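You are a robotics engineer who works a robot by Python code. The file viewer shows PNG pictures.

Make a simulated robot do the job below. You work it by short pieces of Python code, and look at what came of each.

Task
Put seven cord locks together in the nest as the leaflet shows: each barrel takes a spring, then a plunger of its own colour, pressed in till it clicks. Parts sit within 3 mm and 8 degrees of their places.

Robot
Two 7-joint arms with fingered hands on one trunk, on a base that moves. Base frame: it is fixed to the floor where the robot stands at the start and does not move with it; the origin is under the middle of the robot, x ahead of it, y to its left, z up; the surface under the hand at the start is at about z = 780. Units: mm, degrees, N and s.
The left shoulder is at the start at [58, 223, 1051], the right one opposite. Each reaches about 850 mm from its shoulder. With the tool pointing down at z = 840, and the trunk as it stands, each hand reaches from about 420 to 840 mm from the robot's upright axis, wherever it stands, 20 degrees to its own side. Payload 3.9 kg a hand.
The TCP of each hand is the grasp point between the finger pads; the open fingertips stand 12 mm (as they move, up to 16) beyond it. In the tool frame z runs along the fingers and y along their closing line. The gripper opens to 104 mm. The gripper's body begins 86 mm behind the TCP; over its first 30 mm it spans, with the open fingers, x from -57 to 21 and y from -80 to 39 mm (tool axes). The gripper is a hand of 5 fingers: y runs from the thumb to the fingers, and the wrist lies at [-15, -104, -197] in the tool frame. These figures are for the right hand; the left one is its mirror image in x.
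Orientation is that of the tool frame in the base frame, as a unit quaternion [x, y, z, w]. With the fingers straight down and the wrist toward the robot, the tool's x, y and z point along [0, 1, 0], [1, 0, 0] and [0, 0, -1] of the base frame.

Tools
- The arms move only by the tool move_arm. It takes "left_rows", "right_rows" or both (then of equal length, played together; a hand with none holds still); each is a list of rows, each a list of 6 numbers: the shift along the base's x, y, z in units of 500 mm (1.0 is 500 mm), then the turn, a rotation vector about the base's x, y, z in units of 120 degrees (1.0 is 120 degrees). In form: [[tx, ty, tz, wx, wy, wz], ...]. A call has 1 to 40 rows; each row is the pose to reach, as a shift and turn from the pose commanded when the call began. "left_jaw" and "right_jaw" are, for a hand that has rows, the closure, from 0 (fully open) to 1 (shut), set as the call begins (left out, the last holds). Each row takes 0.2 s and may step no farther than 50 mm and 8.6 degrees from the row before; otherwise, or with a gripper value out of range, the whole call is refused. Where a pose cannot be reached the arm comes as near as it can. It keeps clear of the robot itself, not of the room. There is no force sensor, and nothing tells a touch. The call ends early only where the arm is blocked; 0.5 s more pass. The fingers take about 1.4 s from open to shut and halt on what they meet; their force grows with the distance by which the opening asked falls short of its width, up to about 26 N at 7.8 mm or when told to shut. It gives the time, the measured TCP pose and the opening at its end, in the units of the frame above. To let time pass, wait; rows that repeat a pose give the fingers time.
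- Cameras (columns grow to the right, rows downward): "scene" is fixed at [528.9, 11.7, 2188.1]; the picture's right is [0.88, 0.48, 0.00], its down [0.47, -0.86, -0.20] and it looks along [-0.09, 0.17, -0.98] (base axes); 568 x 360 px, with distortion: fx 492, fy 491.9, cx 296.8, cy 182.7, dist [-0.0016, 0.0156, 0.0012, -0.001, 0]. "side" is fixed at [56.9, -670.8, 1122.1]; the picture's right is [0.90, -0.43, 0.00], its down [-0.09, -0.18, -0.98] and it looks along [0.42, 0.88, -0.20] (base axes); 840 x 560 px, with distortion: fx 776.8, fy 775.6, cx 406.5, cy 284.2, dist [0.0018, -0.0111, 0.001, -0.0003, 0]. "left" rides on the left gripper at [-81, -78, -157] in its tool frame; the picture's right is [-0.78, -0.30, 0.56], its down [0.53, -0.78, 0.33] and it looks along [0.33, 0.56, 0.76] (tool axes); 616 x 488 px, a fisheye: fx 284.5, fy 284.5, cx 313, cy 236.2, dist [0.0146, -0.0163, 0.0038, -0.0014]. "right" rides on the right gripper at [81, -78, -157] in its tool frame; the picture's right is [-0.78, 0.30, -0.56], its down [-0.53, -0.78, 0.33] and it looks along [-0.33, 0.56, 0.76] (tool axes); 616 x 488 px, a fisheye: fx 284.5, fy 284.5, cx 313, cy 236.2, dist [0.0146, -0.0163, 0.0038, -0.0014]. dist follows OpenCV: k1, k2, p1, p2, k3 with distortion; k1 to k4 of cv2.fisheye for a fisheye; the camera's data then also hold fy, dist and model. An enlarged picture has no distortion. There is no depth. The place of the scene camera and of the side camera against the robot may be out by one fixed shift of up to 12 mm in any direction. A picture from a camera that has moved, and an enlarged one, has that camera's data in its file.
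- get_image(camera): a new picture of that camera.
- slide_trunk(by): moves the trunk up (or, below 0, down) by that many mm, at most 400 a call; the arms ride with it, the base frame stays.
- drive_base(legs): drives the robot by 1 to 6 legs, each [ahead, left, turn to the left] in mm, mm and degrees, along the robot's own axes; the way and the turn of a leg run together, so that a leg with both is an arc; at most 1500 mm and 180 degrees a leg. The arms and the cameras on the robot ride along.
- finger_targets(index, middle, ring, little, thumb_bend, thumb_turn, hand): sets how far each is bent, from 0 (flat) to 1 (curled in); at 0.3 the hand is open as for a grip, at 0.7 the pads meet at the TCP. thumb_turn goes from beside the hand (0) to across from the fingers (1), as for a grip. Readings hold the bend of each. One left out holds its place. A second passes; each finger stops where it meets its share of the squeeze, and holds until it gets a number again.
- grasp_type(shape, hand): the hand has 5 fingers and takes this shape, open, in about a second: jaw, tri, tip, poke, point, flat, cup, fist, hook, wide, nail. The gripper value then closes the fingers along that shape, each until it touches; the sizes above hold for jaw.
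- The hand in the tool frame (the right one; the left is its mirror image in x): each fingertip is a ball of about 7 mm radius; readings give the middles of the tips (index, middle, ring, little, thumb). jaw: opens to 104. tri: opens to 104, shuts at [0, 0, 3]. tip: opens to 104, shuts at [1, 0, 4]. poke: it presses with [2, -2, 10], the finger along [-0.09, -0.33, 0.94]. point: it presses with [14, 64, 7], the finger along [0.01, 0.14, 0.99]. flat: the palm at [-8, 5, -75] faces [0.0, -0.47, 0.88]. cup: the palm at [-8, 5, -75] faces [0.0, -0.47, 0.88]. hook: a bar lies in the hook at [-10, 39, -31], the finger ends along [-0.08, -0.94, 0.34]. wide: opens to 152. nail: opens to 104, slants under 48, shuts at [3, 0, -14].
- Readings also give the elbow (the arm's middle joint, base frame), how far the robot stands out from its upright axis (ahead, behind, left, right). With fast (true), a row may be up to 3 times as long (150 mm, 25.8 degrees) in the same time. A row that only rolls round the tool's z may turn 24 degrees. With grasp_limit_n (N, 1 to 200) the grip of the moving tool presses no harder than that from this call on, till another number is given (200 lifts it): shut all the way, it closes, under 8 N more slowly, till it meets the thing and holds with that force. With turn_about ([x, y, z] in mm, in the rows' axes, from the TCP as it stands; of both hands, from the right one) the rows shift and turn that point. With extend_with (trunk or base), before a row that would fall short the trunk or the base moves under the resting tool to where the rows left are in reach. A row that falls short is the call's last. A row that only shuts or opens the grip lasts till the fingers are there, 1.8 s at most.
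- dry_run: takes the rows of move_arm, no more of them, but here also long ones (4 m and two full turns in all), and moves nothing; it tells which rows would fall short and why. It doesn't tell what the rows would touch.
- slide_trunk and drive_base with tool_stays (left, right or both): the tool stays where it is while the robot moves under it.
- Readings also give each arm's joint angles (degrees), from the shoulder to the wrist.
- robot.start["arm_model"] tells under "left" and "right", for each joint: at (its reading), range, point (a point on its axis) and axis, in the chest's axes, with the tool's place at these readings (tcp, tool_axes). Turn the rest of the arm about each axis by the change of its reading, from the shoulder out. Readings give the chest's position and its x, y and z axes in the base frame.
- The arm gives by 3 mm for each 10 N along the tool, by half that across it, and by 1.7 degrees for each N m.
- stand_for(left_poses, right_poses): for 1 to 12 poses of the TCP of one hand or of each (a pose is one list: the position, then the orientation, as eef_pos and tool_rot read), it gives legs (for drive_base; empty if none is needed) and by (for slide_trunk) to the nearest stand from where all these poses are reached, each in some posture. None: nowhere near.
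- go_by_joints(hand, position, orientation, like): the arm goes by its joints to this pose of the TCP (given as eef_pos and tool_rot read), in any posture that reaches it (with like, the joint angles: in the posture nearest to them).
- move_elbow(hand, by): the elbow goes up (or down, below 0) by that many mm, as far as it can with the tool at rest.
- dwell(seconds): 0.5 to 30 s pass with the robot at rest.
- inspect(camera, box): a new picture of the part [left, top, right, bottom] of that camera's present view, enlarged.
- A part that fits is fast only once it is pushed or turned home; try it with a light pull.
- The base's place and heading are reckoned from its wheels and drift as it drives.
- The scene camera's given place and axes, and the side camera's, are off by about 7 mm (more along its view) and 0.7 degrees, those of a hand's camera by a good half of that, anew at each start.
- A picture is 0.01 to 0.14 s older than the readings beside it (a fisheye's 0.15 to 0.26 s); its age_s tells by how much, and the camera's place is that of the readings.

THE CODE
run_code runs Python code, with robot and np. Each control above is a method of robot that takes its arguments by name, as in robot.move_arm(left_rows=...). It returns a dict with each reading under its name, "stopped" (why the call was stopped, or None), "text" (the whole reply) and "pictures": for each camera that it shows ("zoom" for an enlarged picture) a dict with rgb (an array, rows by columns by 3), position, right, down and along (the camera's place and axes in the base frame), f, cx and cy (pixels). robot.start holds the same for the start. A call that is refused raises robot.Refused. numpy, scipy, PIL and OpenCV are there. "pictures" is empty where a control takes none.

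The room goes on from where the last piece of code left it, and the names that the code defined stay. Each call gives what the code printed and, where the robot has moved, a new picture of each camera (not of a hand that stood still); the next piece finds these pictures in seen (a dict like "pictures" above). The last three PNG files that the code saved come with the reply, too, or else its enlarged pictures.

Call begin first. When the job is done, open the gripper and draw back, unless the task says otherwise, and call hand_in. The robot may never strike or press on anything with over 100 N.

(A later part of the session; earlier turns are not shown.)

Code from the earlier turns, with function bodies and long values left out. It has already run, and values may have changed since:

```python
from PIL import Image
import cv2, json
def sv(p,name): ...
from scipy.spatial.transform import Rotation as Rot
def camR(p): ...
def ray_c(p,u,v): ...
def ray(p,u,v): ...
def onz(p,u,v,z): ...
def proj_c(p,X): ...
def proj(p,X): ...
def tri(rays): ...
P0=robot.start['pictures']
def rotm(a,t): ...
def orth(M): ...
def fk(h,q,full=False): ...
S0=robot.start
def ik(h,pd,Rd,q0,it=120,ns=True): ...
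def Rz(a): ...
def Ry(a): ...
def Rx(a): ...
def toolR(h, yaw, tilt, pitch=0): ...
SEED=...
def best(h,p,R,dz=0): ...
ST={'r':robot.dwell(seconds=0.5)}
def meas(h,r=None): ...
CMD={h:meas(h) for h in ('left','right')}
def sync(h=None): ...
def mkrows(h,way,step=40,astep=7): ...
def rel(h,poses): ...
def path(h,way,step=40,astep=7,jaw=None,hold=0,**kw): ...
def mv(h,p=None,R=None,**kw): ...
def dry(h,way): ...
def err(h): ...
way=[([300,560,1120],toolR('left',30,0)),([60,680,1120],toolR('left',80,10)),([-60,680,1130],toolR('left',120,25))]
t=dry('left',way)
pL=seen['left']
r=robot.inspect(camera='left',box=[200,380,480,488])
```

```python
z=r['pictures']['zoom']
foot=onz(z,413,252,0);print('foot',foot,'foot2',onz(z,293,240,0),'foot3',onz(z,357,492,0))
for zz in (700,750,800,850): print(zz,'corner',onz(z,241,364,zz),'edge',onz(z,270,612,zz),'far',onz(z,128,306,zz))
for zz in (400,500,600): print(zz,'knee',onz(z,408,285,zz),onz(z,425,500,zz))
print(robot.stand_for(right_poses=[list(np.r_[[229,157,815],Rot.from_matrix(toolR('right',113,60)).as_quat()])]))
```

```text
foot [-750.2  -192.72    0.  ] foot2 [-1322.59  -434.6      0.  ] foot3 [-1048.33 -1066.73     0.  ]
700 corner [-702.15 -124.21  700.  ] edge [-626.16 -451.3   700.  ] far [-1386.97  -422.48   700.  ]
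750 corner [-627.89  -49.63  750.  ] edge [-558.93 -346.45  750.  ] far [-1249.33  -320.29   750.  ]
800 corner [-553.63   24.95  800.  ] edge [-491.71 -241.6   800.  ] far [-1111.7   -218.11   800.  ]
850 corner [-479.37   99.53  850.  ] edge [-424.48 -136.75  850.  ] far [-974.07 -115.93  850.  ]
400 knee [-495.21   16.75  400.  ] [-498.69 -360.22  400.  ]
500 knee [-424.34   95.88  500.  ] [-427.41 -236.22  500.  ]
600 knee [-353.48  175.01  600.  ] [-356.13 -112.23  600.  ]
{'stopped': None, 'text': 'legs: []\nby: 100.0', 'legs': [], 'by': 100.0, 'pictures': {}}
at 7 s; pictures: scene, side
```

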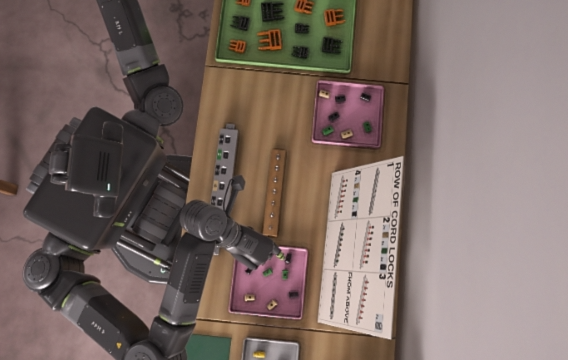

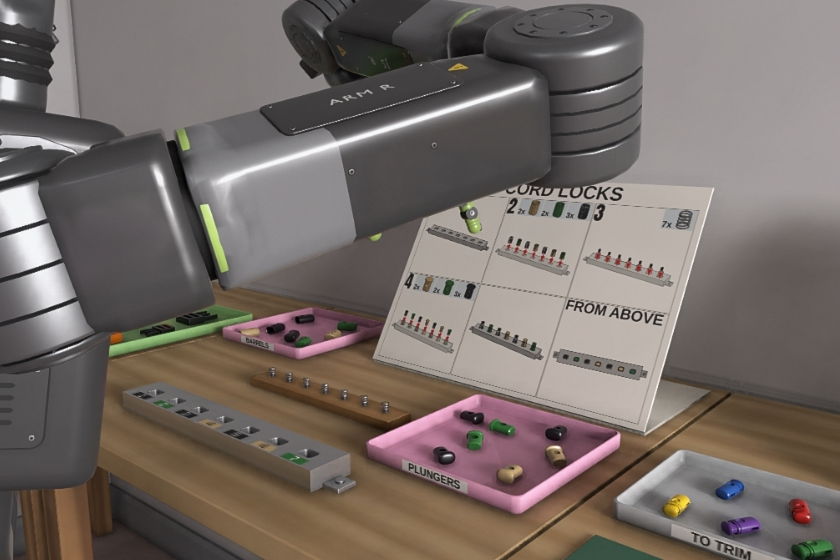

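```python
TH=23.1
def W(u,v,z=0): return Rz(TH)@np.array([u,v,z],float)
def B(p): return Rz(-TH)@np.asarray(p,float)
CAM={'right':(np.array([81,-78,-157.]),orth(np.array([[-0.78,0.30,-0.56],[-0.53,-0.78,0.33],[-0.33,0.56,0.76]]).T)),
     'left':(np.array([-81,-78,-157.]),orth(np.array([[-0.78,-0.30,0.56],[0.53,-0.78,0.33],[0.33,0.56,0.76]]).T))}
for h in CAM:
    p,R=meas(h,S0);pic=P0[h]
    CAM[h]=(R.T@(pic['position']-p),R.T@camR(pic));print(h,CAM[h][0],CAM[h][1].T.round(3))
way=[([60,680,1120],toolR('left',80,10)),([300,560,1080],toolR('left',20,0)),([400,560,950],toolR('left',-20,-10))]
t=dry('left',way);print(t)
if 'every row' in t:
    r=path('left',way,step=45,astep=8);print(r['left_joint angles'],r['left_elbow'],err('left'))
```

```text
right [  82.5   -78.74 -155.98] [[-0.78  0.3  -0.56]
 [-0.54 -0.78  0.33]
 [-0.34  0.56  0.76]]
left [ -79.62  -75.58 -157.99] [[-0.78 -0.3   0.56]
 [ 0.54 -0.78  0.33]
 [ 0.33  0.56  0.76]]
every row is in reach
left fingertips at the last pose, as now bent (base frame): [[454.0, 538.0, 951.0], [402.0, 576.0, 998.0], [405.0, 593.0, 1003.0], [407.0, 605.0, 1008.0], [343.0, 579.0, 951.0]]
[81.8, 97.2, -57.1, 83.1, 117.3, -78.2, -29.1] [37.9, 548.9, 1070.1] (array([ 0.4, -1.7,  4.3]), array([ 0.1 , -0.13,  0.07]))
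at 12 s; pictures: scene, left, side
```

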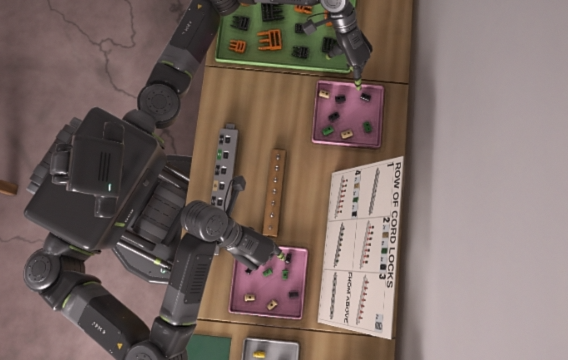

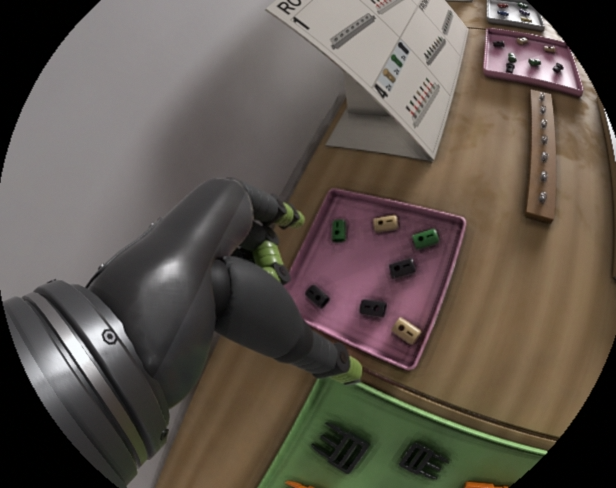

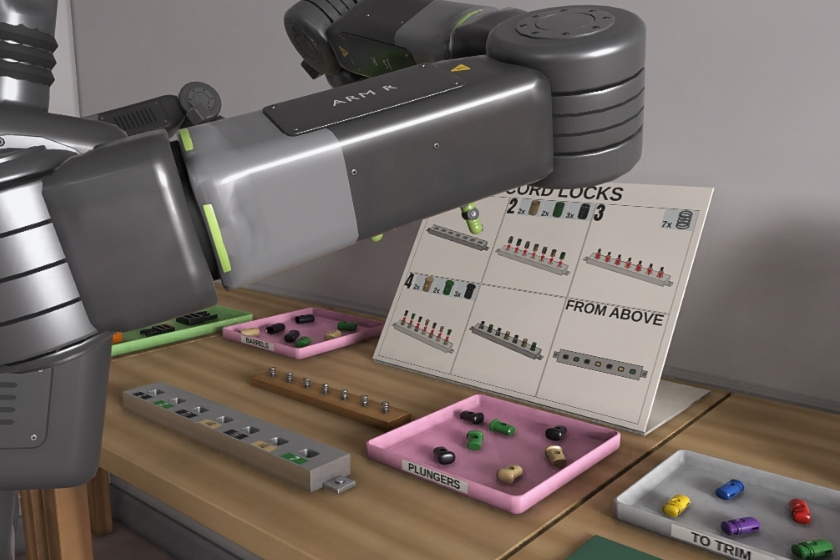

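```python
from PIL import ImageDraw
def ortho(p,cu,cv_,z,half,s,grid=10):
    # top view in bench frame: up=+u, left=+v
    n=int(2*half*s);a=(np.arange(n)+0.5)/s-half
    U,V=np.meshgrid(cu-a,cv_-a,indexing='ij')
    X=np.c_[U.ravel(),V.ravel(),np.full(U.size,z)]@Rz(TH).T
    Xc=(X-p['position'])@camR(p)
    if 'dist' in p and p.get('model')=='fisheye': uv=proj_c(p,Xc)
    else: uv=np.c_[Xc[:,0]/Xc[:,2]*p['f']+p['cx'],Xc[:,1]/Xc[:,2]*p.get('fy',p['f'])+p['cy']]
    uv=uv.reshape(n,n,2).astype(np.float32)
    im=cv2.remap(p['rgb'],uv[...,0],uv[...,1],cv2.INTER_CUBIC)
    I=Image.fromarray(im)
    if grid:
        d=ImageDraw.Draw(I)
        for u in np.arange(np.ceil((cu-half)/grid)*grid,cu+half,grid):
            y=(cu-u+half)*s;d.line([(0,y),(8,y)],fill='yellow');d.text((10,y-5),'%d'%u,fill='yellow')
        for v in np.arange(np.ceil((cv_-half)/grid)*grid,cv_+half,grid):
            x=(cv_-v+half)*s;d.line([(x,0),(x,8)],fill='yellow');d.text((x-8,10),'%d'%v,fill='yellow')
    return I
def zoom(cam,box): 
    r=robot.inspect(camera=cam,box=[int(round(b)) for b in box]);return r['pictures']['zoom']
p,R=meas('left');pic=seen['left'];print(R.T@(pic['position']-p))
z=zoom('left',[295,200,455,360]);sv(z,'a.png');print({k:v for k,v in z.items() if k!='rgb'},z['rgb'].shape)
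ortho(z,600,300,792,100,4.5,20).save('b.png')
```

```text
[ -79.56  -78.53 -157.21]
{'position': array([ 308.8,  536.8, 1122.7]), 'right': array([-0.57, -0.71, -0.42]), 'down': array([-0.57,  0.71, -0.42]), 'along': array([ 0.59, -0.  , -0.81]), 'f': 944.7, 'cx': 63.5, 'cy': 132.7, 'age_s': 0.227} (616, 616, 3)
at 12 s; pictures: a.png, b.png
```

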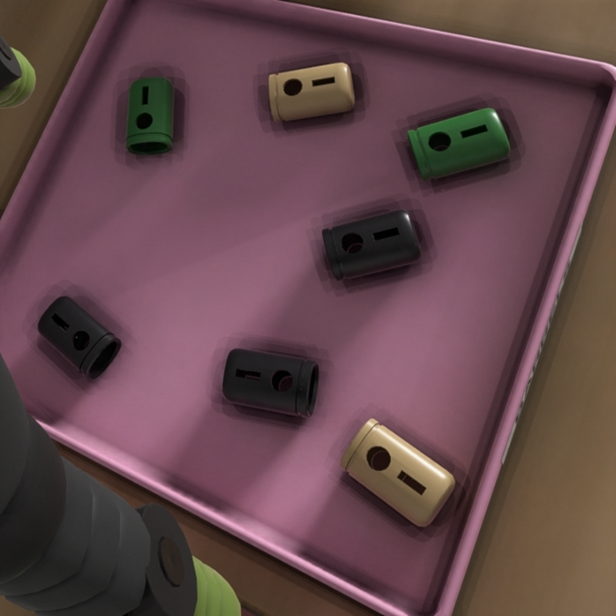

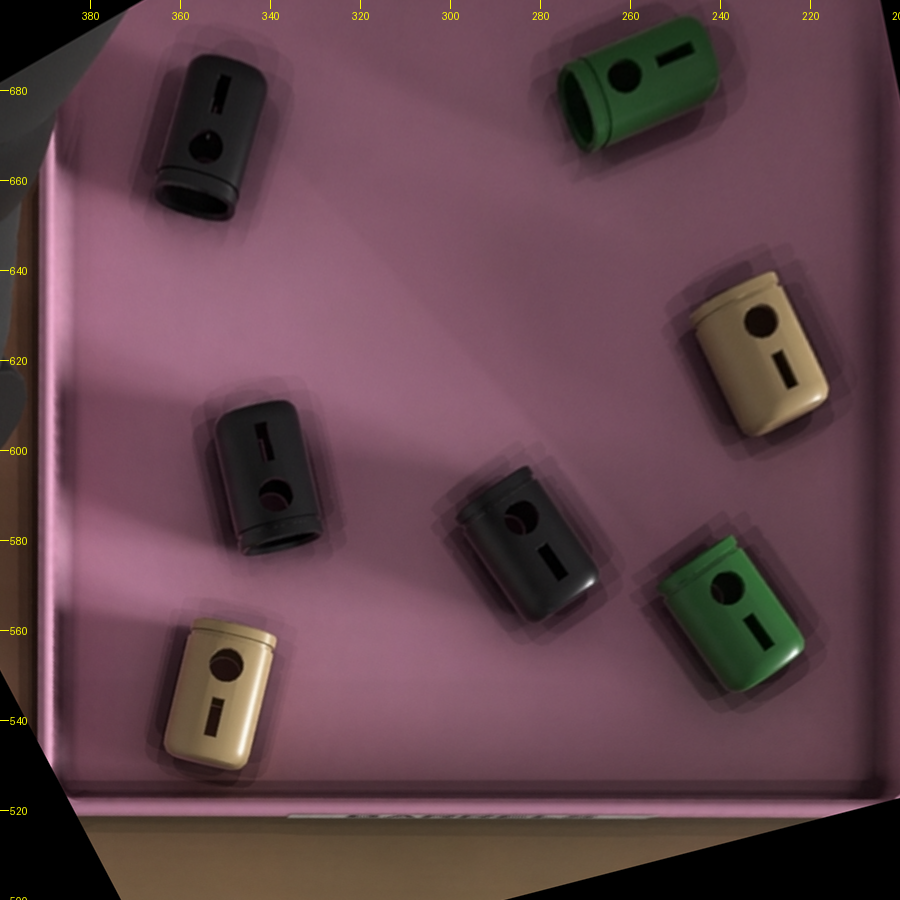

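```python
print(meas('left')[0],ST['r']['chest position'])
for i in range(3):
    r=robot.dwell(seconds=1);ST['r']=r
    g=robot.get_image(camera='left');pic=g['pictures']['left']
    p,R=meas('left');print(p,pic['position'],R.T@(pic['position']-p),r['chest position'],r['left_tool_rot'])
print(g.keys(),g['text']); print(repr(pic['right']), pic['right'].tolist())
```

```text
[400.4 558.3 954.3] [19.7, 3.2, 1056.0]
[400.4 558.6 954. ] [ 308.8  537.  1122.6] [ -79.68  -78.49 -157.39] [19.8, 3.3, 1056.0] [0.816, 0.572, -0.07, 0.05]
[400.4 558.5 954. ] [ 308.9  537.  1122.6] [ -79.56  -78.43 -157.41] [19.8, 3.3, 1056.0] [0.816, 0.572, -0.07, 0.05]
[400.4 558.5 954. ] [ 308.8  537.  1122.6] [ -79.59  -78.53 -157.41] [19.8, 3.3, 1056.0] [0.816, 0.572, -0.07, 0.05]
dict_keys(['stopped', 'text', 'taken', 'pictures']) taken
array([-0.57, -0.71, -0.42]) [-0.5719, -0.7074, -0.4153]
at 15 s; pictures: scene, side
```

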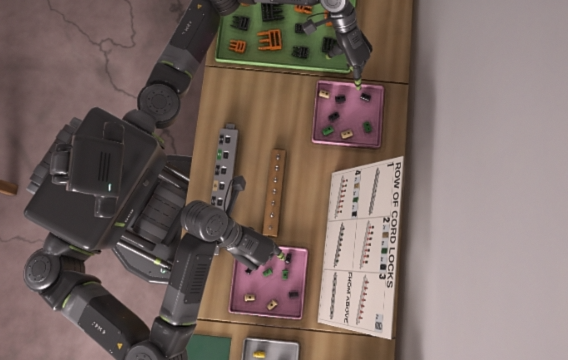

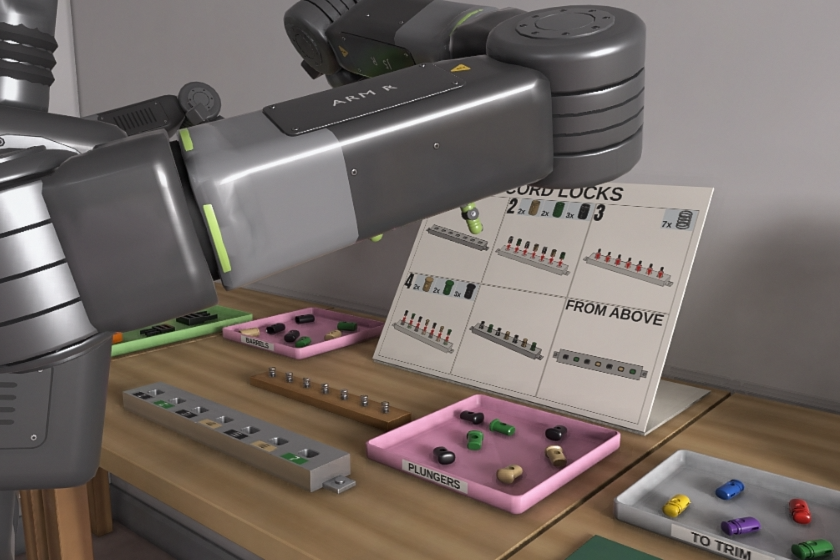

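```python
def TR(h,yawb,tilt,pitch=0): return toolR(h,yawb+TH,tilt,pitch)
SEED['left']=[[82,97,-57,83,117,-78,-29],[60,30,-70,100,100,-70,-10],[60,30,-70,100,20,-60,-10],[60,30,-40,100,-100,70,-10],[60,60,-10,100,60,-110,60]]
def show(nm,h,u,v,z,yaw,tilt,dz=0):
    b=best(h,W(u,v,z),TR(h,yaw,tilt),dz)
    return '%s: '%nm+('   -' if b is None else '%3.0f %s'%(b[1],np.round(b[0]).astype(int)))
for dz in (0,100):
    print('dz',dz)
    print(*[show('nest%d'%v,'left',272,v,815,-90,-45,dz) for v in (196,55,-86)],sep=' | ')
    print(*[show('nest0 %d'%v,'left',272,v,815,-90,0,dz) for v in (196,55,-86)],sep=' | ')
    for (u,v) in [(490,150),(490,50),(470,260),(600,300)]:
        print((u,v),*[show('y%d'%y,'left',u,v,790,y,45,dz) for y in (-130,-110,-90,-70)],sep=' | ')
        print((u,v),*[show('d%d'%y,'left',u,v,790,y,0,dz) for y in (-180,-150,30,60,90)],sep=' | ')
zz=zoom('right',[190,220,340,390]);ortho(zz,411,-208,788,100,4.5,20).save('a.png')
```

```text
dz 0
nest196:  18 [ 76 102 -93 126 138 -72 -48] | nest55:  13 [ 59  78 -69 131 126 -58 -19] | nest-86:  22 [ 63  48 -68 122 108 -57   6]
nest0 196:    - | nest0 55:    - | nest0 -86:    -
(490, 150) | y-130:  26 [ -11   52   28  118  105  -74 -115] | y-110:  15 [  85  103 -102  129  119  -18 -110] | y-90:   4 [ 74 101 -96 140  16 -20   3] | y-70:    -
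(490, 150) | d-180:  16 [ 103   61 -105   94  -59   99   55] | d-150:  23 [  83   69  -80   96  120  -92 -101] | d30:   7 [  88   71  -93  137   45 -102  119] | d60:  11 [ 115   57 -121  128 -112  104  -26] | d90:  11 [ 117   51 -124  117  -92  104   -4]
(490, 50) | y-130:  21 [  67   85  -79  123  121  -28 -114] | y-110:  10 [ 64  86 -79 134  54 -20 -39] | y-90:   3 [ 61  79 -78 141  15 -43   8] | y-70:   0 [ 60  67 -77 144   7 -74  22]
(490, 50) | d-180:  21 [ 101   47 -104   88  -55   94   62] | d-150:  28 [ 86  56 -82  94 -61  87  89] | d30:  15 [ 112   45 -118  129 -120   97  -41] | d60:  16 [ 117   35 -123  118  -99   99  -17] | d90:  15 [ 116   32 -123  106  -81  100    1]
(470, 260) | y-130:  32 [-31  52  49 109 -63  83  48] | y-110:  23 [ 18 121 -66 121  37  36 -28] | y-90:  12 [  93  123 -112  132  112  -16 -104] | y-70:   2 [  87  120 -113  142    7  -22   11]
(470, 260) | d-180:   9 [  96   78  -97   98  113 -106 -135] | d-150:  18 [  77   84  -76   97  120  -97 -115] | d30:   2 [ 50  98 -60 142  41 -83 109] | d60:   7 [  33  -16   35  137  -54 -104   13] | d90:   3 [ 111   76 -116  126 -107  112  -17]
(600, 300) | y-130:  45 [  2  92 -18  75 -21  70  16] | y-110:  46 [-20  65  35  92 -62  65  54] | y-90:  38 [-16  51  40 106  91 -60 -98] | y-70:  27 [ 72 105 -90 117  36 -11  -6]
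(600, 300) | d-180:   5 [ 106   58 -117   56  -64  110   18] | d-150:   9 [ 100   64 -106   53  -56  106   42] | d30:  29 [ 59  89 -61 115  47 -75  88] | d60:  19 [  89   79  -89  109 -129   96  -66] | d90:  11 [ 108   70 -112   97 -112  104  -40]
dz 100
nest196:  28 [-29  65  12 116 115 -83 -44] | nest55:  24 [ 48  71 -74 120 120 -52 -31] | nest-86:  32 [ 54  46 -74 112 104 -52  -8]
nest0 196:   0 [ 48 112 -95 144  98 -16 -62] | nest0 55:    - | nest0 -86:   5 [ 57  43 -82 139  37 -65  27]
(490, 150) | y-130:  36 [ -11   45   18  108   99  -70 -129] | y-110:  25 [ 35  91 -72 119  25   8 -23] | y-90:  16 [ 54  89 -95 128 -36 -23  46] | y-70:  10 [ 51  82 -93 134 -23 -51  43]
(490, 150) | d-180:  23 [ 84  58 -97  87 -68  92  50] | d-150:  31 [  68   65  -77   90  113  -84 -109] | d30:  15 [ 56  66 -77 129  27 -97 118] | d60:  16 [  94   55 -117  121 -126   99  -23] | d90:  16 [  97   49 -118  110 -105   99   -2]
(490, 50) | y-130:  31 [  32   75  -54  113  118  -26 -126] | y-110:  21 [ 42  77 -72 123  25 -12 -23] | y-90:  14 [ 50  72 -85 130 -11 -38  22] | y-70:  12 [ 54  62 -90 132 -12 -67  33]
(490, 50) | d-180:  25 [ 86  44 -98  82 -65  90  58] | d-150:  33 [ 71  52 -78  87 110 -82 -98] | d30:  21 [  95   43 -119  121 -135   94  -38] | d60:  18 [  99   34 -121  111 -113   97  -15] | d90:  18 [  99   31 -120   99  -94   97    3]
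(470, 260) | y-130:  44 [ 21  99 -65 100   2  46 -14] | y-110:  33 [ 47 102 -93 111  21  29 -24] | y-90:  22 [ -32   27   39  122   82  -54 -109] | y-70:  14 [ 41 100 -94 130 -50 -38  70]
(470, 260) | d-180:  19 [  76   73  -90   92  106  -96 -140] | d-150:  29 [  63   79  -77   91  116  -86 -122] | d30:  10 [ 55  89 -85 134  23 -78 118] | d60:  15 [ 60  79 -84 129  38 -98 140] | d90:  13 [  86   72 -108  119 -119  102  -13]
(600, 300) | y-130:  48 [ 65  82 -92  65 -14  67   3] | y-110:  57 [ 38  90 -70  82  -3  42   6] | y-90:  48 [ 47  94 -82  96  25  19  -9] | y-70:  37 [ 62  94 -98 107 -46 -14  73]
(600, 300) | d-180:  12 [  88   54 -107   46  -68  103   13] | d-150:  15 [ 81  58 -94  43 -61 100  35] | d30:  36 [ 57  83 -75 108  35 -65  98] | d60:  28 [  75   75  -91  102 -136   85  -58] | d90:  20 [  88   66 -104   90 -119   95  -36]
at 15 s; pictures: a.png
```

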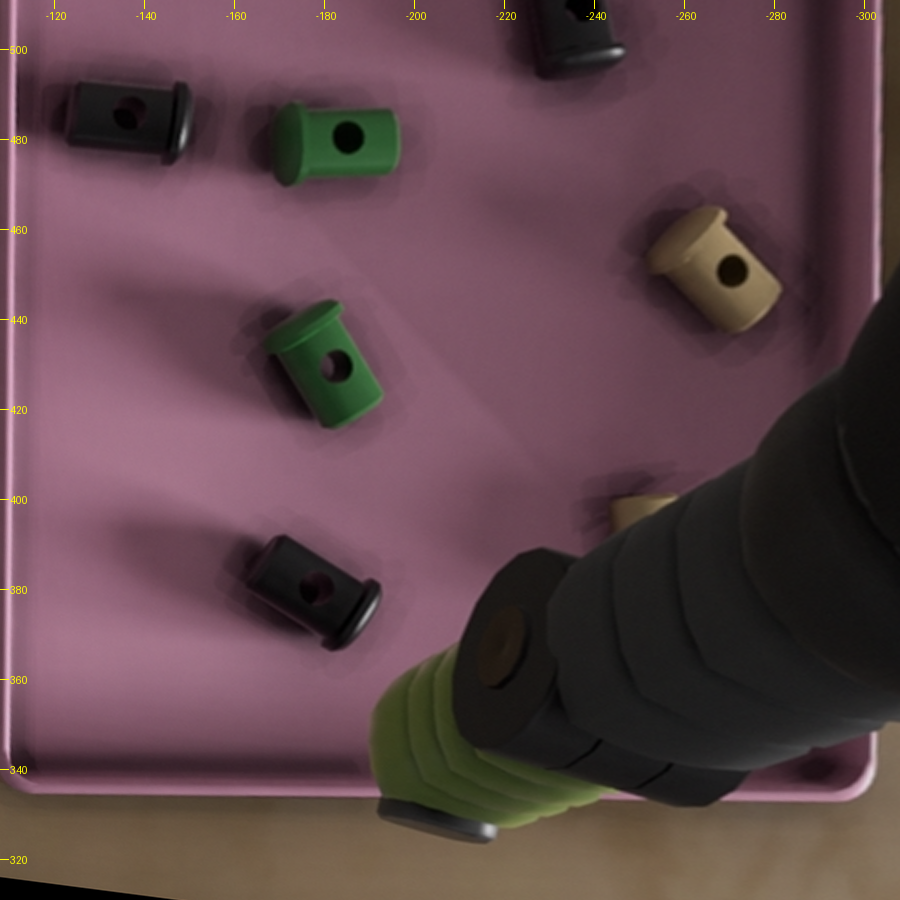

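```python
r=robot.slide_trunk(by=60);print(r['stopped'],r['chest position'],r['chest axes'],r['stands out'])
r=robot.drive_base(legs=[[-120,10,0]]);r=robot.dwell(seconds=1);ST['r']=r;sync();print(r['text'])
Cp=np.array(r['chest position']);CR=orth(np.array(r['chest axes']).T)
```

```text
None [-4.3, 3.2, 1120.2] [[0.9962, -0.0002, -0.0873], [0.0, 1.0, -0.0027], [0.0873, 0.0027, 0.9962]] [501.0, 400.0, 698.0, 321.0]
clock: 19.2
left_eef_pos: [281.2, 567.7, 1012.0]
left_tool_rot: [0.816, 0.572, -0.071, 0.05]
left_width: 104.0
left_shape: nail
left_bend: [0.3, 0.93, 0.95, 0.96, 0.3, 0.97]
left_fingertips: [[-0.9, 57.7, 2.5], [9.5, -4.5, -46.9], [25.4, -7.5, -54.6], [36.1, -9.6, -61.7], [0.1, -59.7, 1.8]]
left_joint angles: [58.6, 94.0, -40.5, 79.6, 117.2, -76.5, -30.0]
left_elbow: [-83.0, 560.0, 1137.9]
right_eef_pos: [314.7, 60.1, 1072.5]
right_tool_rot: [0.707, 0.707, 0.0, 0.0]
right_width: 104.0
right_shape: tip
right_bend: [0.3, 0.93, 0.95, 0.96, 0.3, 0.97]
right_fingertips: [[0.8, 58.7, 1.8], [-9.3, -3.7, -45.7], [-24.6, -6.8, -55.3], [-37.2, -9.0, -61.9], [0.7, -60.8, 2.1]]
right_joint angles: [115.0, 11.4, -82.3, 104.6, -105.2, 98.1, -89.0]
right_elbow: [218.3, -259.1, 1235.1]
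trunk travel left (down, up): [-237.0, 154.0]
robot x, y, heading: [-115.4, 5.5, 0.0]
stands out: [501.0, 400.0, 697.0, 321.0]
chest position: [-123.9, 12.5, 1122.3]
chest axes: [[0.9962, -0.0004, -0.0874], [0.0002, 1.0, -0.0026], [0.0874, 0.0026, 0.9962]]
at 19 s; pictures: scene, right, left, side
```

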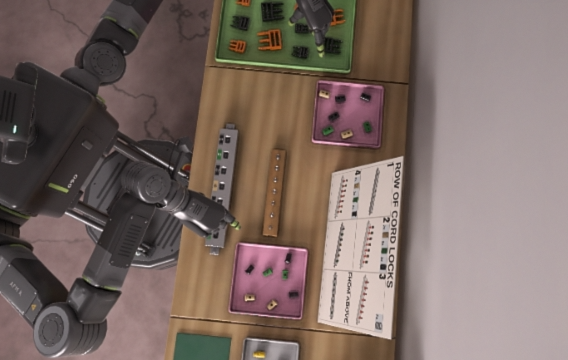

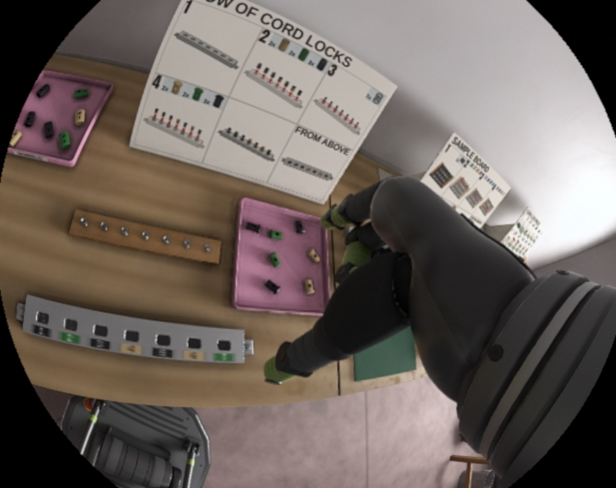

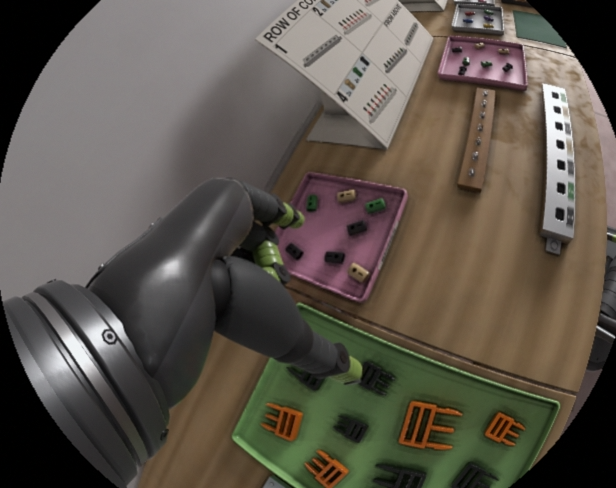

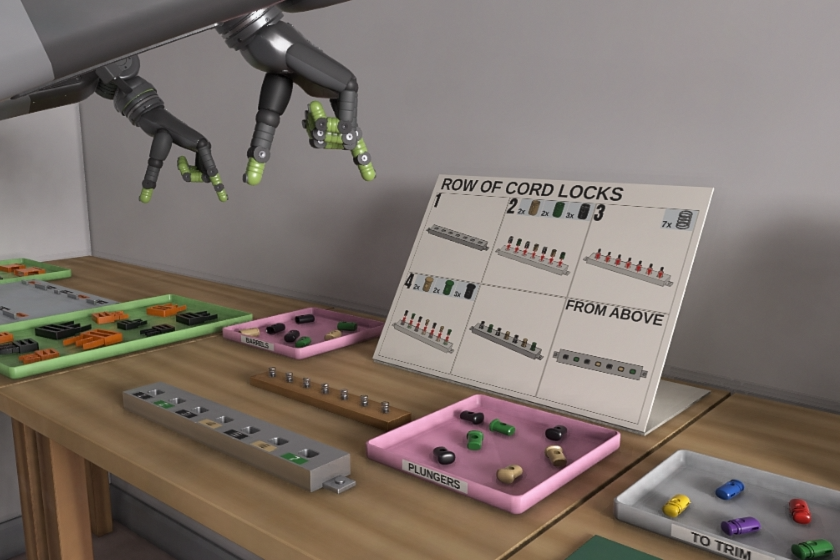

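```python
def jaw(h,c,n=1,**kw):
    r=robot.move_arm(**{h+'_rows':[[0,0,0,0,0,0]]*n,h+'_jaw':float(c)},**kw);ST['r']=r
    if r['stopped']: print('STOPPED',r['stopped'])
    return r
def tips(h,r=None):
    r=r or ST['r'];t=np.array(r[h+'_fingertips']);return t[0],t[4]
def box(p,X,half,asp=1.0):
    u,v=proj(p,X)[0];return [u-half*asp,v-half,u+half*asp,v+half]
for c in (0.6,0.7,0.75,0.8,0.85,0.9,1.0,0.82):
    r=jaw('right',c);a,b=tips('right');r2=jaw('left',c);a2,b2=tips('left')
    print(c,r['right_width'],a,b,r['right_bend'],'| nail',r2['left_width'],a2,b2,r2['left_bend'],r2['clock'])
sv(zoom('side',[220,30,400,190]),'a.png')
sv(zoom('side',[100,100,250,220]),'b.png')
sv(zoom('right',[240,220,400,380]),'c.png')
```

```text
0.6 41.8 [-1.2 26.9  4.5] [  0.  -28.8   3.4] [0.54, 0.93, 0.95, 0.96, 0.55, 1.0] | nail 40.9 [ -0.6  27.3 -13.9] [ -0.6 -28.2 -15.1] [0.64, 0.93, 0.95, 0.96, 0.42, 1.0] 23.1
0.7 33.0 [-0.3 21.9  3.9] [  0.1 -23.    3. ] [0.58, 0.93, 0.95, 0.96, 0.58, 1.0] | nail 31.4 [ -1.4  22.3 -13.3] [ -0.6 -22.8 -14.4] [0.7, 0.93, 0.95, 0.96, 0.5, 1.0] 25.4
0.75 23.1 [ 0.3 16.7  2.8] [ -0.1 -18.    1.8] [0.62, 0.93, 0.96, 0.97, 0.62, 1.0] | nail 24.6 [ -2.   18.1 -14.4] [ -1.1 -20.1 -15.8] [0.72, 0.93, 0.95, 0.96, 0.5, 1.0] 27.4
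0.8 20.3 [ 0.6 15.7  3.2] [ -0.1 -16.5   1.9] [0.64, 0.93, 0.95, 0.96, 0.62, 1.0] | nail 20.2 [ -3.1  15.4 -13.9] [ -1.7 -17.  -16.5] [0.72, 0.93, 0.95, 0.97, 0.5, 1.0] 29.1
0.85 15.6 [ 0.4 13.6  3.1] [ -0.2 -14.6   3.4] [0.64, 0.93, 0.95, 0.96, 0.64, 1.0] | nail 14.5 [ -2.2  13.5 -13.7] [ -3.3 -13.  -15.8] [0.73, 0.94, 0.95, 0.97, 0.5, 1.0] 30.9
0.9 10.0 [1.7 7.  2.9] [ 0.2 -6.4  1.2] [0.71, 0.95, 0.97, 0.98, 0.67, 1.0] | nail 10.0 [ -2.2  11.2 -14. ] [ -2.5 -11.2 -16.2] [0.74, 0.93, 0.95, 0.96, 0.5, 1.0] 32.9
1.0 0.0 [3.1 3.1 4.1] [-1.9 -3.2  2.2] [0.7, 0.95, 0.97, 0.98, 0.7, 1.0] | nail 0.0 [ -4.7   4.1 -14.4] [ -2.4  -6.5 -15.1] [0.76, 0.93, 0.95, 0.96, 0.5, 1.0] 34.9
0.82 19.5 [ 0.1 15.   2.5] [ -0.3 -17.4   3. ] [0.63, 0.93, 0.95, 0.97, 0.63, 1.0] | nail 18.7 [ -1.3  17.1 -12.7] [ -3.4 -17.7 -14.6] [0.72, 0.93, 0.95, 0.97, 0.5, 1.0] 37.3
at 37 s; pictures: scene, right, left, side, a.png, b.png, c.png
```

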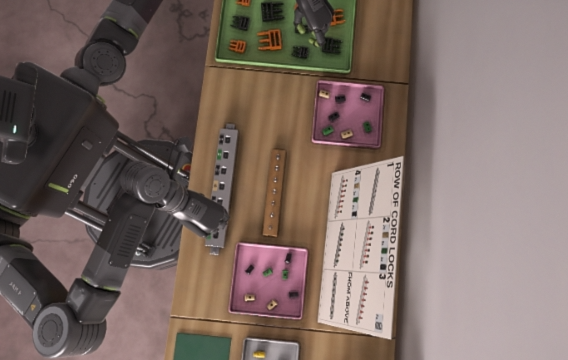

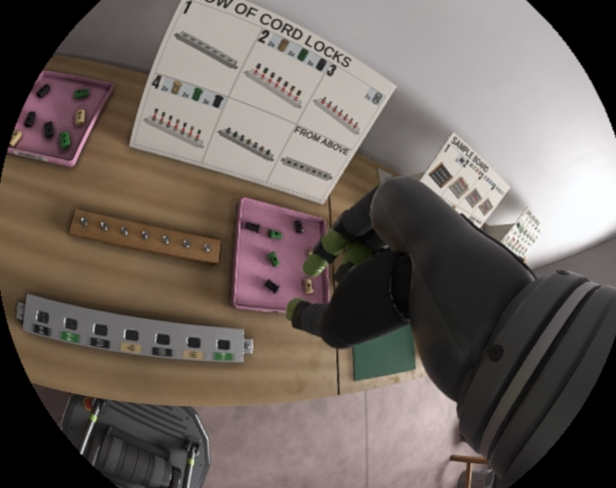

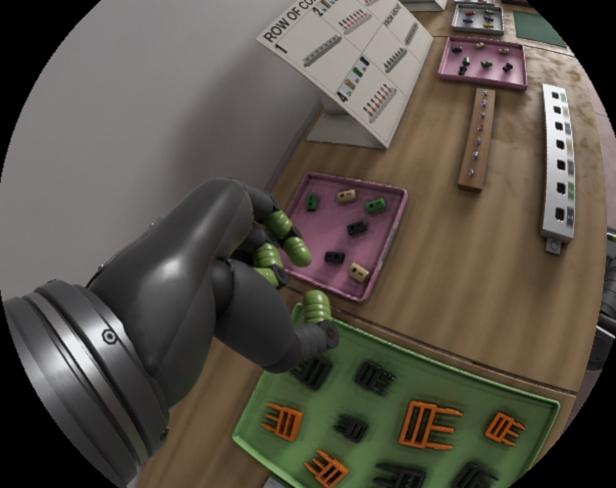

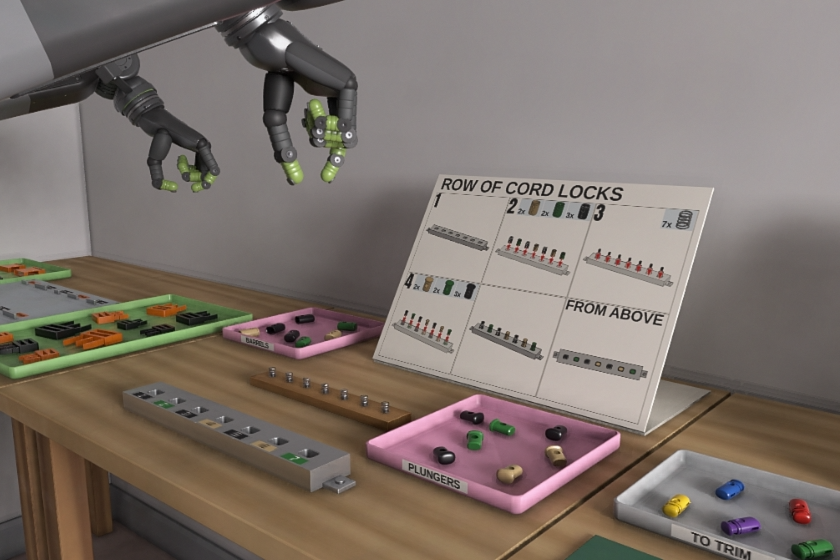

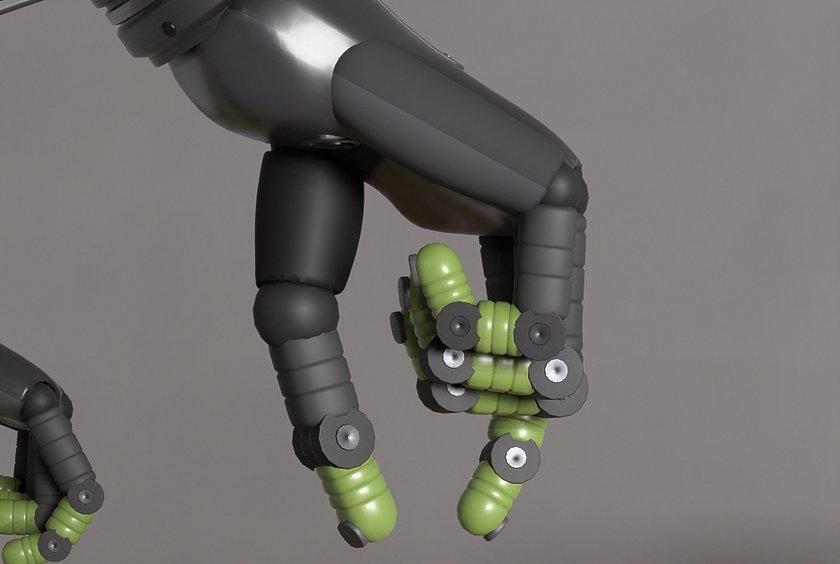

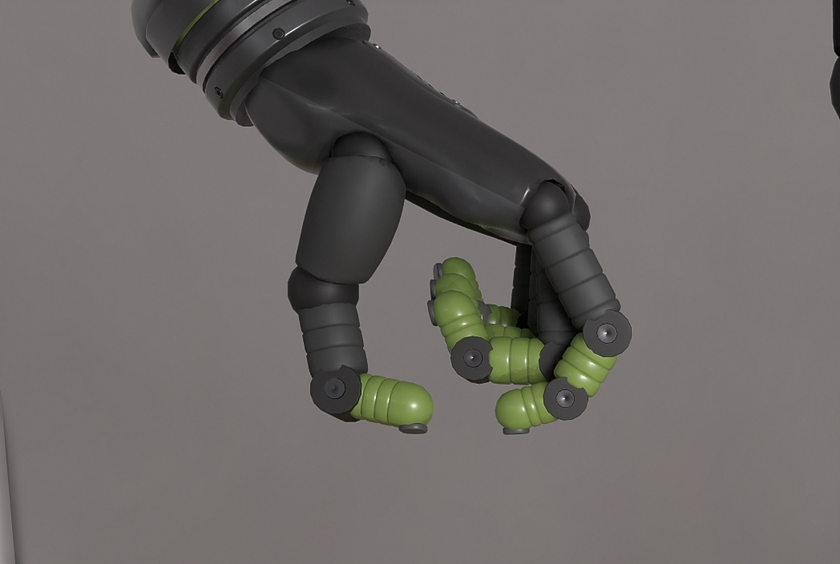

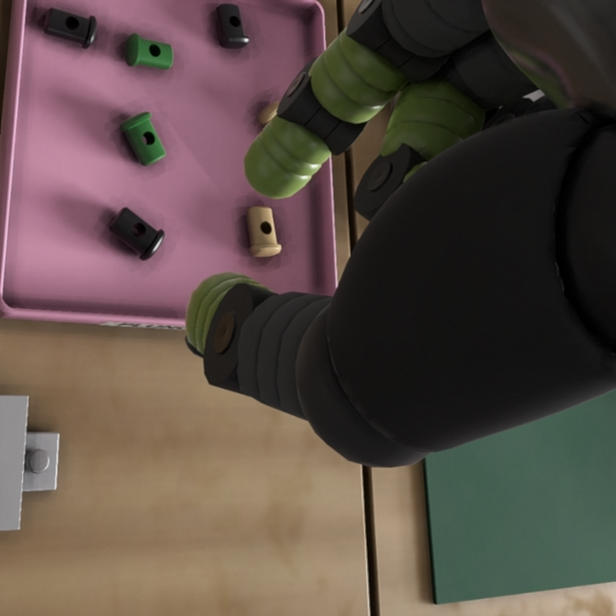

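```python
ST['r']=robot.grasp_type(shape='tip',hand='left');jaw('left',0.68)
way=[(W(420,-230,1050),toolR('right',20,0))]
print(dry('right',way));path('right',way)
way=[(W(420,300,1000),TR('left',-70,-20)),(W(290,60,900),TR('left',-90,-40))]
t=dry('left',way);print(t)
if 'every row' in t:
    r=path('left',way,step=45,astep=8);ST['r']=r=robot.dwell(seconds=1);print(r['left_joint angles'],r['left_elbow'],err('left'))
```

```text
every row is in reach
right fingertips at the last pose, as now bent (base frame): [[489.0, -43.0, 1048.0], [475.0, -58.0, 1098.0], [477.0, -74.0, 1106.0], [479.0, -85.0, 1113.0], [458.0, -55.0, 1048.0]]
every row is in reach
left fingertips at the last pose, as now bent (base frame): [[249.0, 147.0, 898.0], [275.0, 188.0, 931.0], [290.0, 198.0, 928.0], [301.0, 204.0, 925.0], [231.0, 193.0, 898.0]]
[56.4, 54.9, -51.7, 102.2, 118.9, -79.4, -15.4] [79.6, 493.1, 1002.6] (array([-0.91,  1.33,  0.5 ]), array([ 0.05, -0.01, -0.04]))
at 46 s; pictures: scene, right, left, side
```

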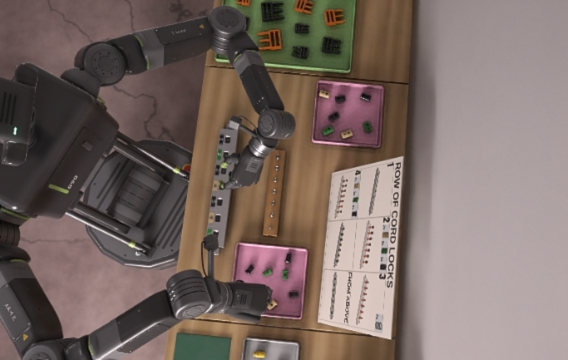

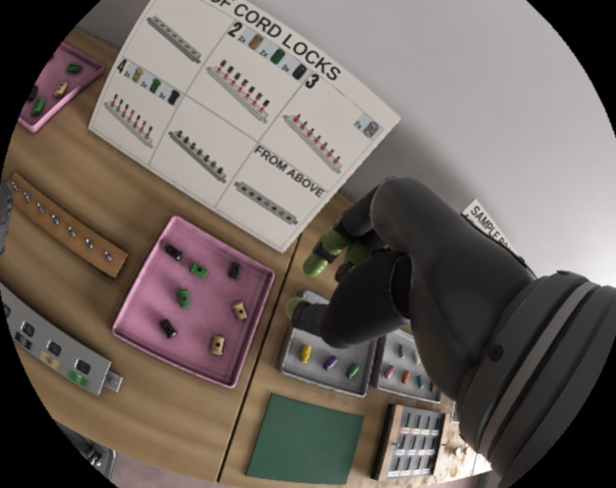

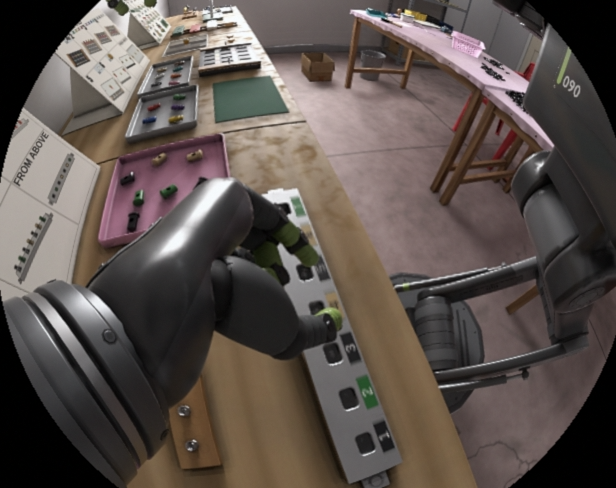

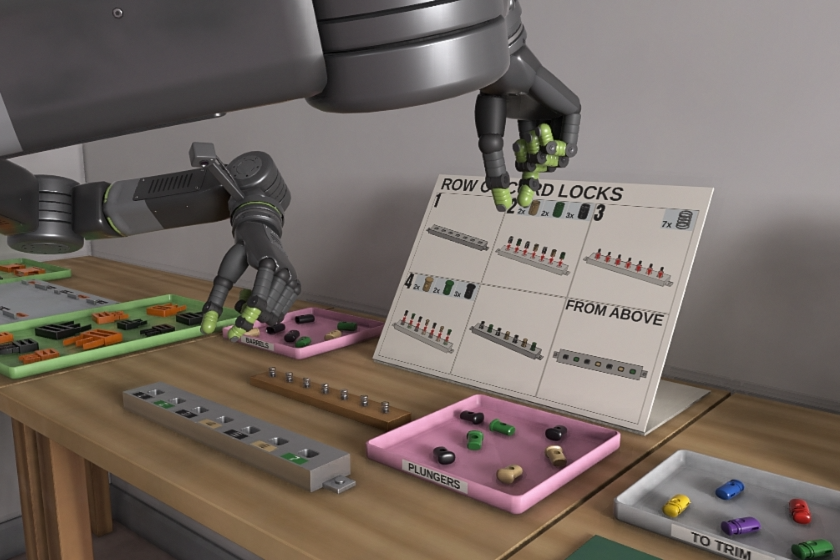

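```python
SH=[]
def shot(h,boxes=None):
    r=robot.dwell(seconds=0.7);ST['r']=r
    g=robot.get_image(camera=h)['pictures'][h]
    s=dict(h=h,r=r,raw=g,z=[zoom(h,b) for b in (boxes or [])]);SH.append(s);return s
mv('left',W(360,20,900),TR('left',-90,-15))
s=shot('left')
pc=proj(s['raw'],[W(272,v,800) for v in (196,55,-86)]);print(pc)
z1=zoom('left',box(s['raw'],W(268,125,800),70));sv(z1,'a.png')
ortho(z1,268,125,800,50,9,10).save('b.png')
ortho(s['raw'],330,55,800,200,2.3,20).save('c.png')
```

```text
[[503.69 438.96]
 [445.79 308.59]
 [384.62 200.6 ]]
at 48 s; pictures: scene, left, side, a.png, b.png, c.png
```

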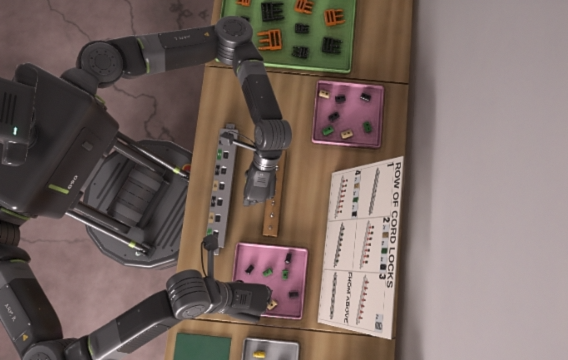

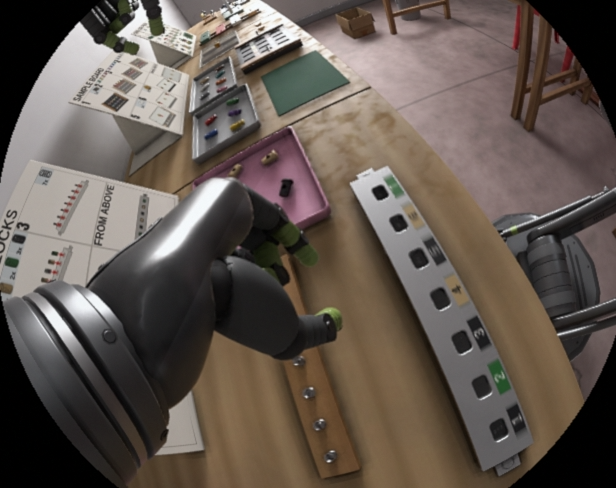

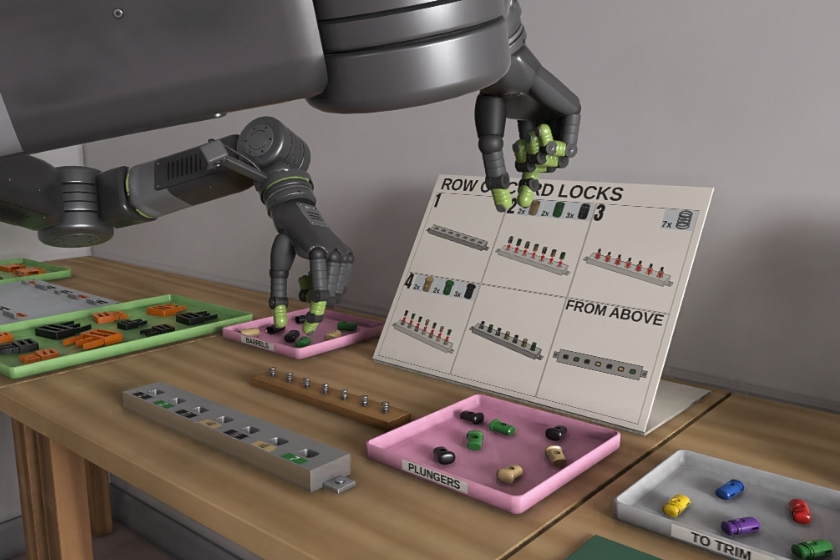

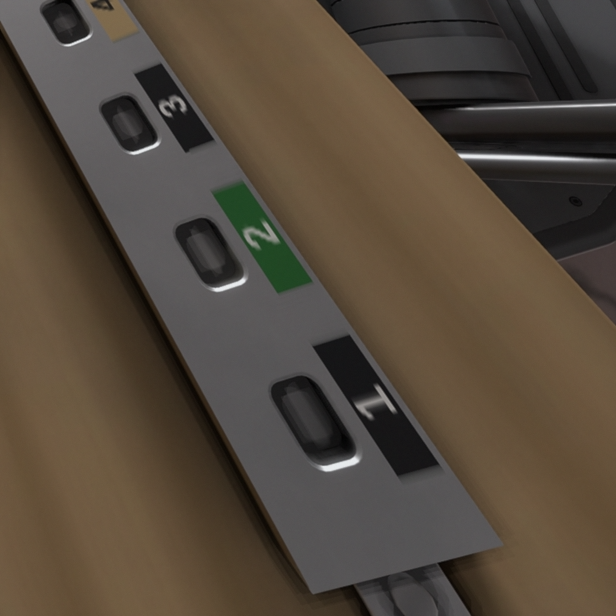

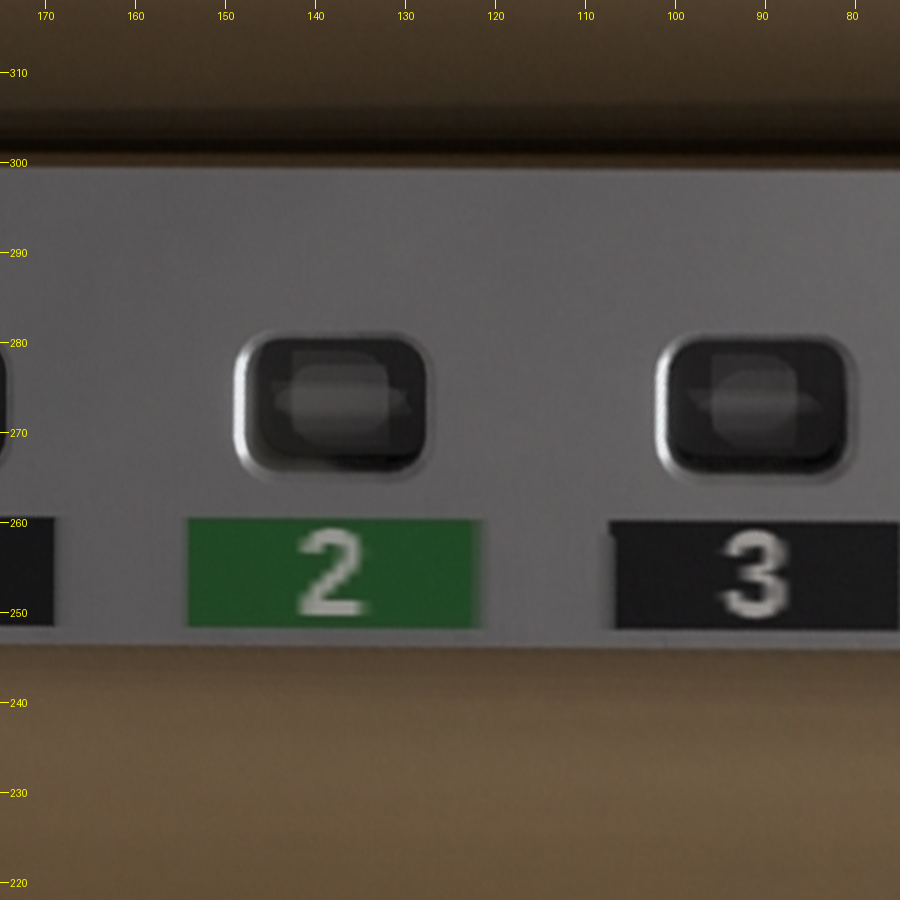

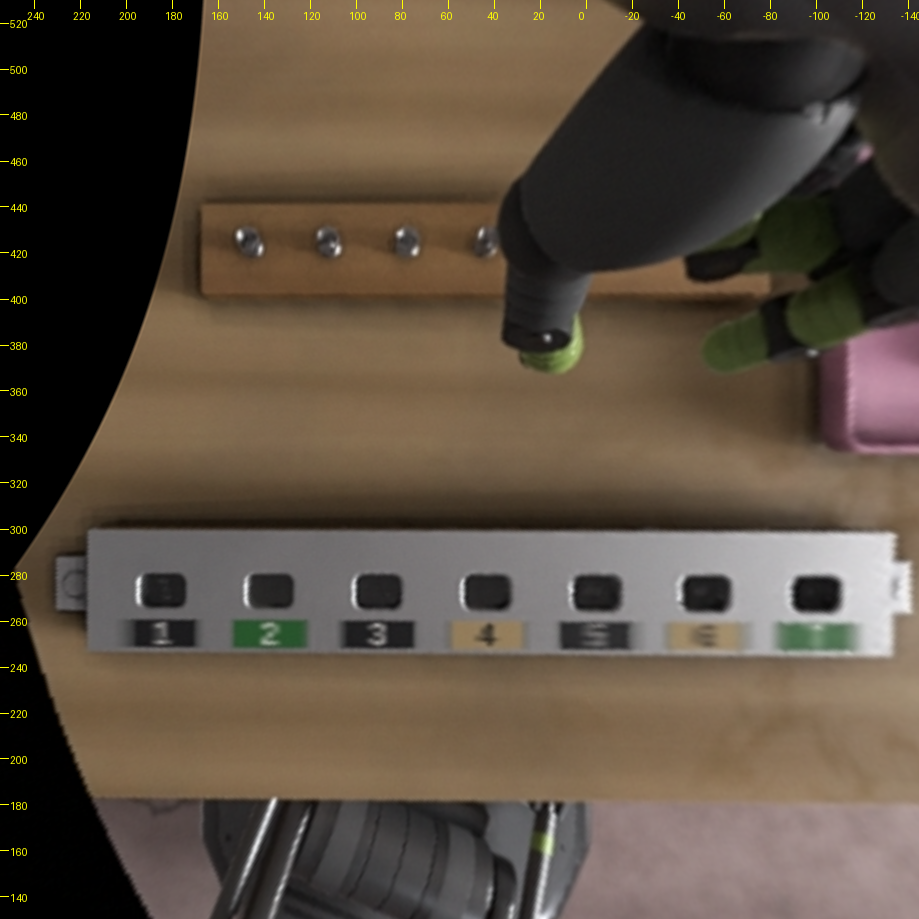

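```python
def inview(p,X,m=15):
    Xc=(np.atleast_2d(X)-p['position'])@camR(p);uv=proj_c(p,Xc);hh,ww=p['rgb'].shape[:2]
    return (Xc[:,2]>0)&(uv[:,0]>m)&(uv[:,0]<ww-m)&(uv[:,1]>m)&(uv[:,1]<hh-m)
def clipbox(b,w=616,h=488):
    b=np.array(b,float)
    b[[0,2]]+=max(0,-b[0])-max(0,b[2]-w);b[[1,3]]+=max(0,-b[1])-max(0,b[3]-h);return b
def calshot(h):
    s=shot(h)
    for X in (W(272,150,800),W(272,-60,800),W(423,130,795),W(423,-40,795)):
        if inview(s['raw'],X,30)[0]:
            uv=proj(s['raw'],X)[0]
            if np.hypot(uv[0]-313,uv[1]-236)<230: s['z'].append(zoom(h,clipbox(box(s['raw'],X,65))))
    return s
def safe(h,way,**kw):
    t=dry(h,way)
    if 'every row' not in t: print('skip:',t[:300]);return False
    path(h,way,**kw);return True
for (u,v,z,y,t) in [(350,-10,880,-90,-45),(370,110,880,-115,-35),(400,-30,940,-125,-10),(470,0,900,-110,40),(440,60,890,-90,25),(390,50,880,-60,0),(400,120,900,-25,-15),(430,150,910,5,-10),(400,80,960,-50,-30)]:
    if safe('left',[(W(u,v,z),TR('left',y,t))],step=45,astep=8):
        s=calshot('left');r=s['r'];print((u,v,z,y,t),r['left_joint angles'],r['left_elbow'][2],*err('left'),len(s['z']))
ims=[cv2.resize(s['raw']['rgb'],(308,244)) for s in SH];ims+=[np.zeros_like(ims[0])]*(12-len(ims))
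Image.fromarray(np.vstack([np.hstack(ims[i:i+4]) for i in (0,4,8)])).save('a.png')
```

```text
(350, -10, 880, -90, -45) [62.4, 37.4, -54.7, 77.1, 116.8, -85.7, -20.0] 982.5 [-1.86  0.38  0.1 ] [-0.16 -0.17 -0.05] 2
(370, 110, 880, -115, -35) [65.0, 43.2, -53.8, 74.1, 114.9, -107.3, -46.1] 1004.1 [-1.28  0.15  0.7 ] [-0.18  0.28  0.16] 4
(400, -30, 940, -125, -10) [77.1, 28.3, -54.5, 73.1, 103.8, -99.1, -53.2] 1034.9 [-1.3  -0.34 -1.3 ] [ 0.    0.15 -0.08] 2
(470, 0, 900, -110, 40) [55.3, 51.7, -48.4, 108.7, 70.9, -52.5, -55.3] 992.8 [-1.12  1.    0.7 ] [-0.09 -0.03  0.16] 1
(440, 60, 890, -90, 25) [52.8, 58.0, -45.8, 116.7, 65.5, -61.8, -26.2] 1005.7 [-0.38  1.08  0.  ] [-0.16 -0.04  0.04] 3
(390, 50, 880, -60, 0) [51.7, 54.9, -44.1, 119.9, 63.5, -72.3, 15.2] 989.7 [-1.51  1.9   1.3 ] [-0.    0.   -0.28] 3
(400, 120, 900, -25, -15) [39.1, 70.6, -32.4, 126.7, 61.5, -66.1, 51.1] 1025.7 [-1.65  1.29 -1.1 ] [-0.28 -0.11 -0.21] 3
(430, 150, 910, 5, -10) [45.5, 63.3, -34.9, 128.4, 44.1, -92.1, 77.9] 1006.6 [-0.97  1.82 -0.7 ] [-0.18 -0.06 -0.09] 2
(400, 80, 960, -50, -30) [48.1, 59.8, -27.6, 108.4, 94.6, -72.7, 17.4] 1002.4 [-2.04  0.28  1.3 ] [ 0.05 -0.07 -0.18] 4
at 68 s; pictures: scene, left, side, a.png
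```

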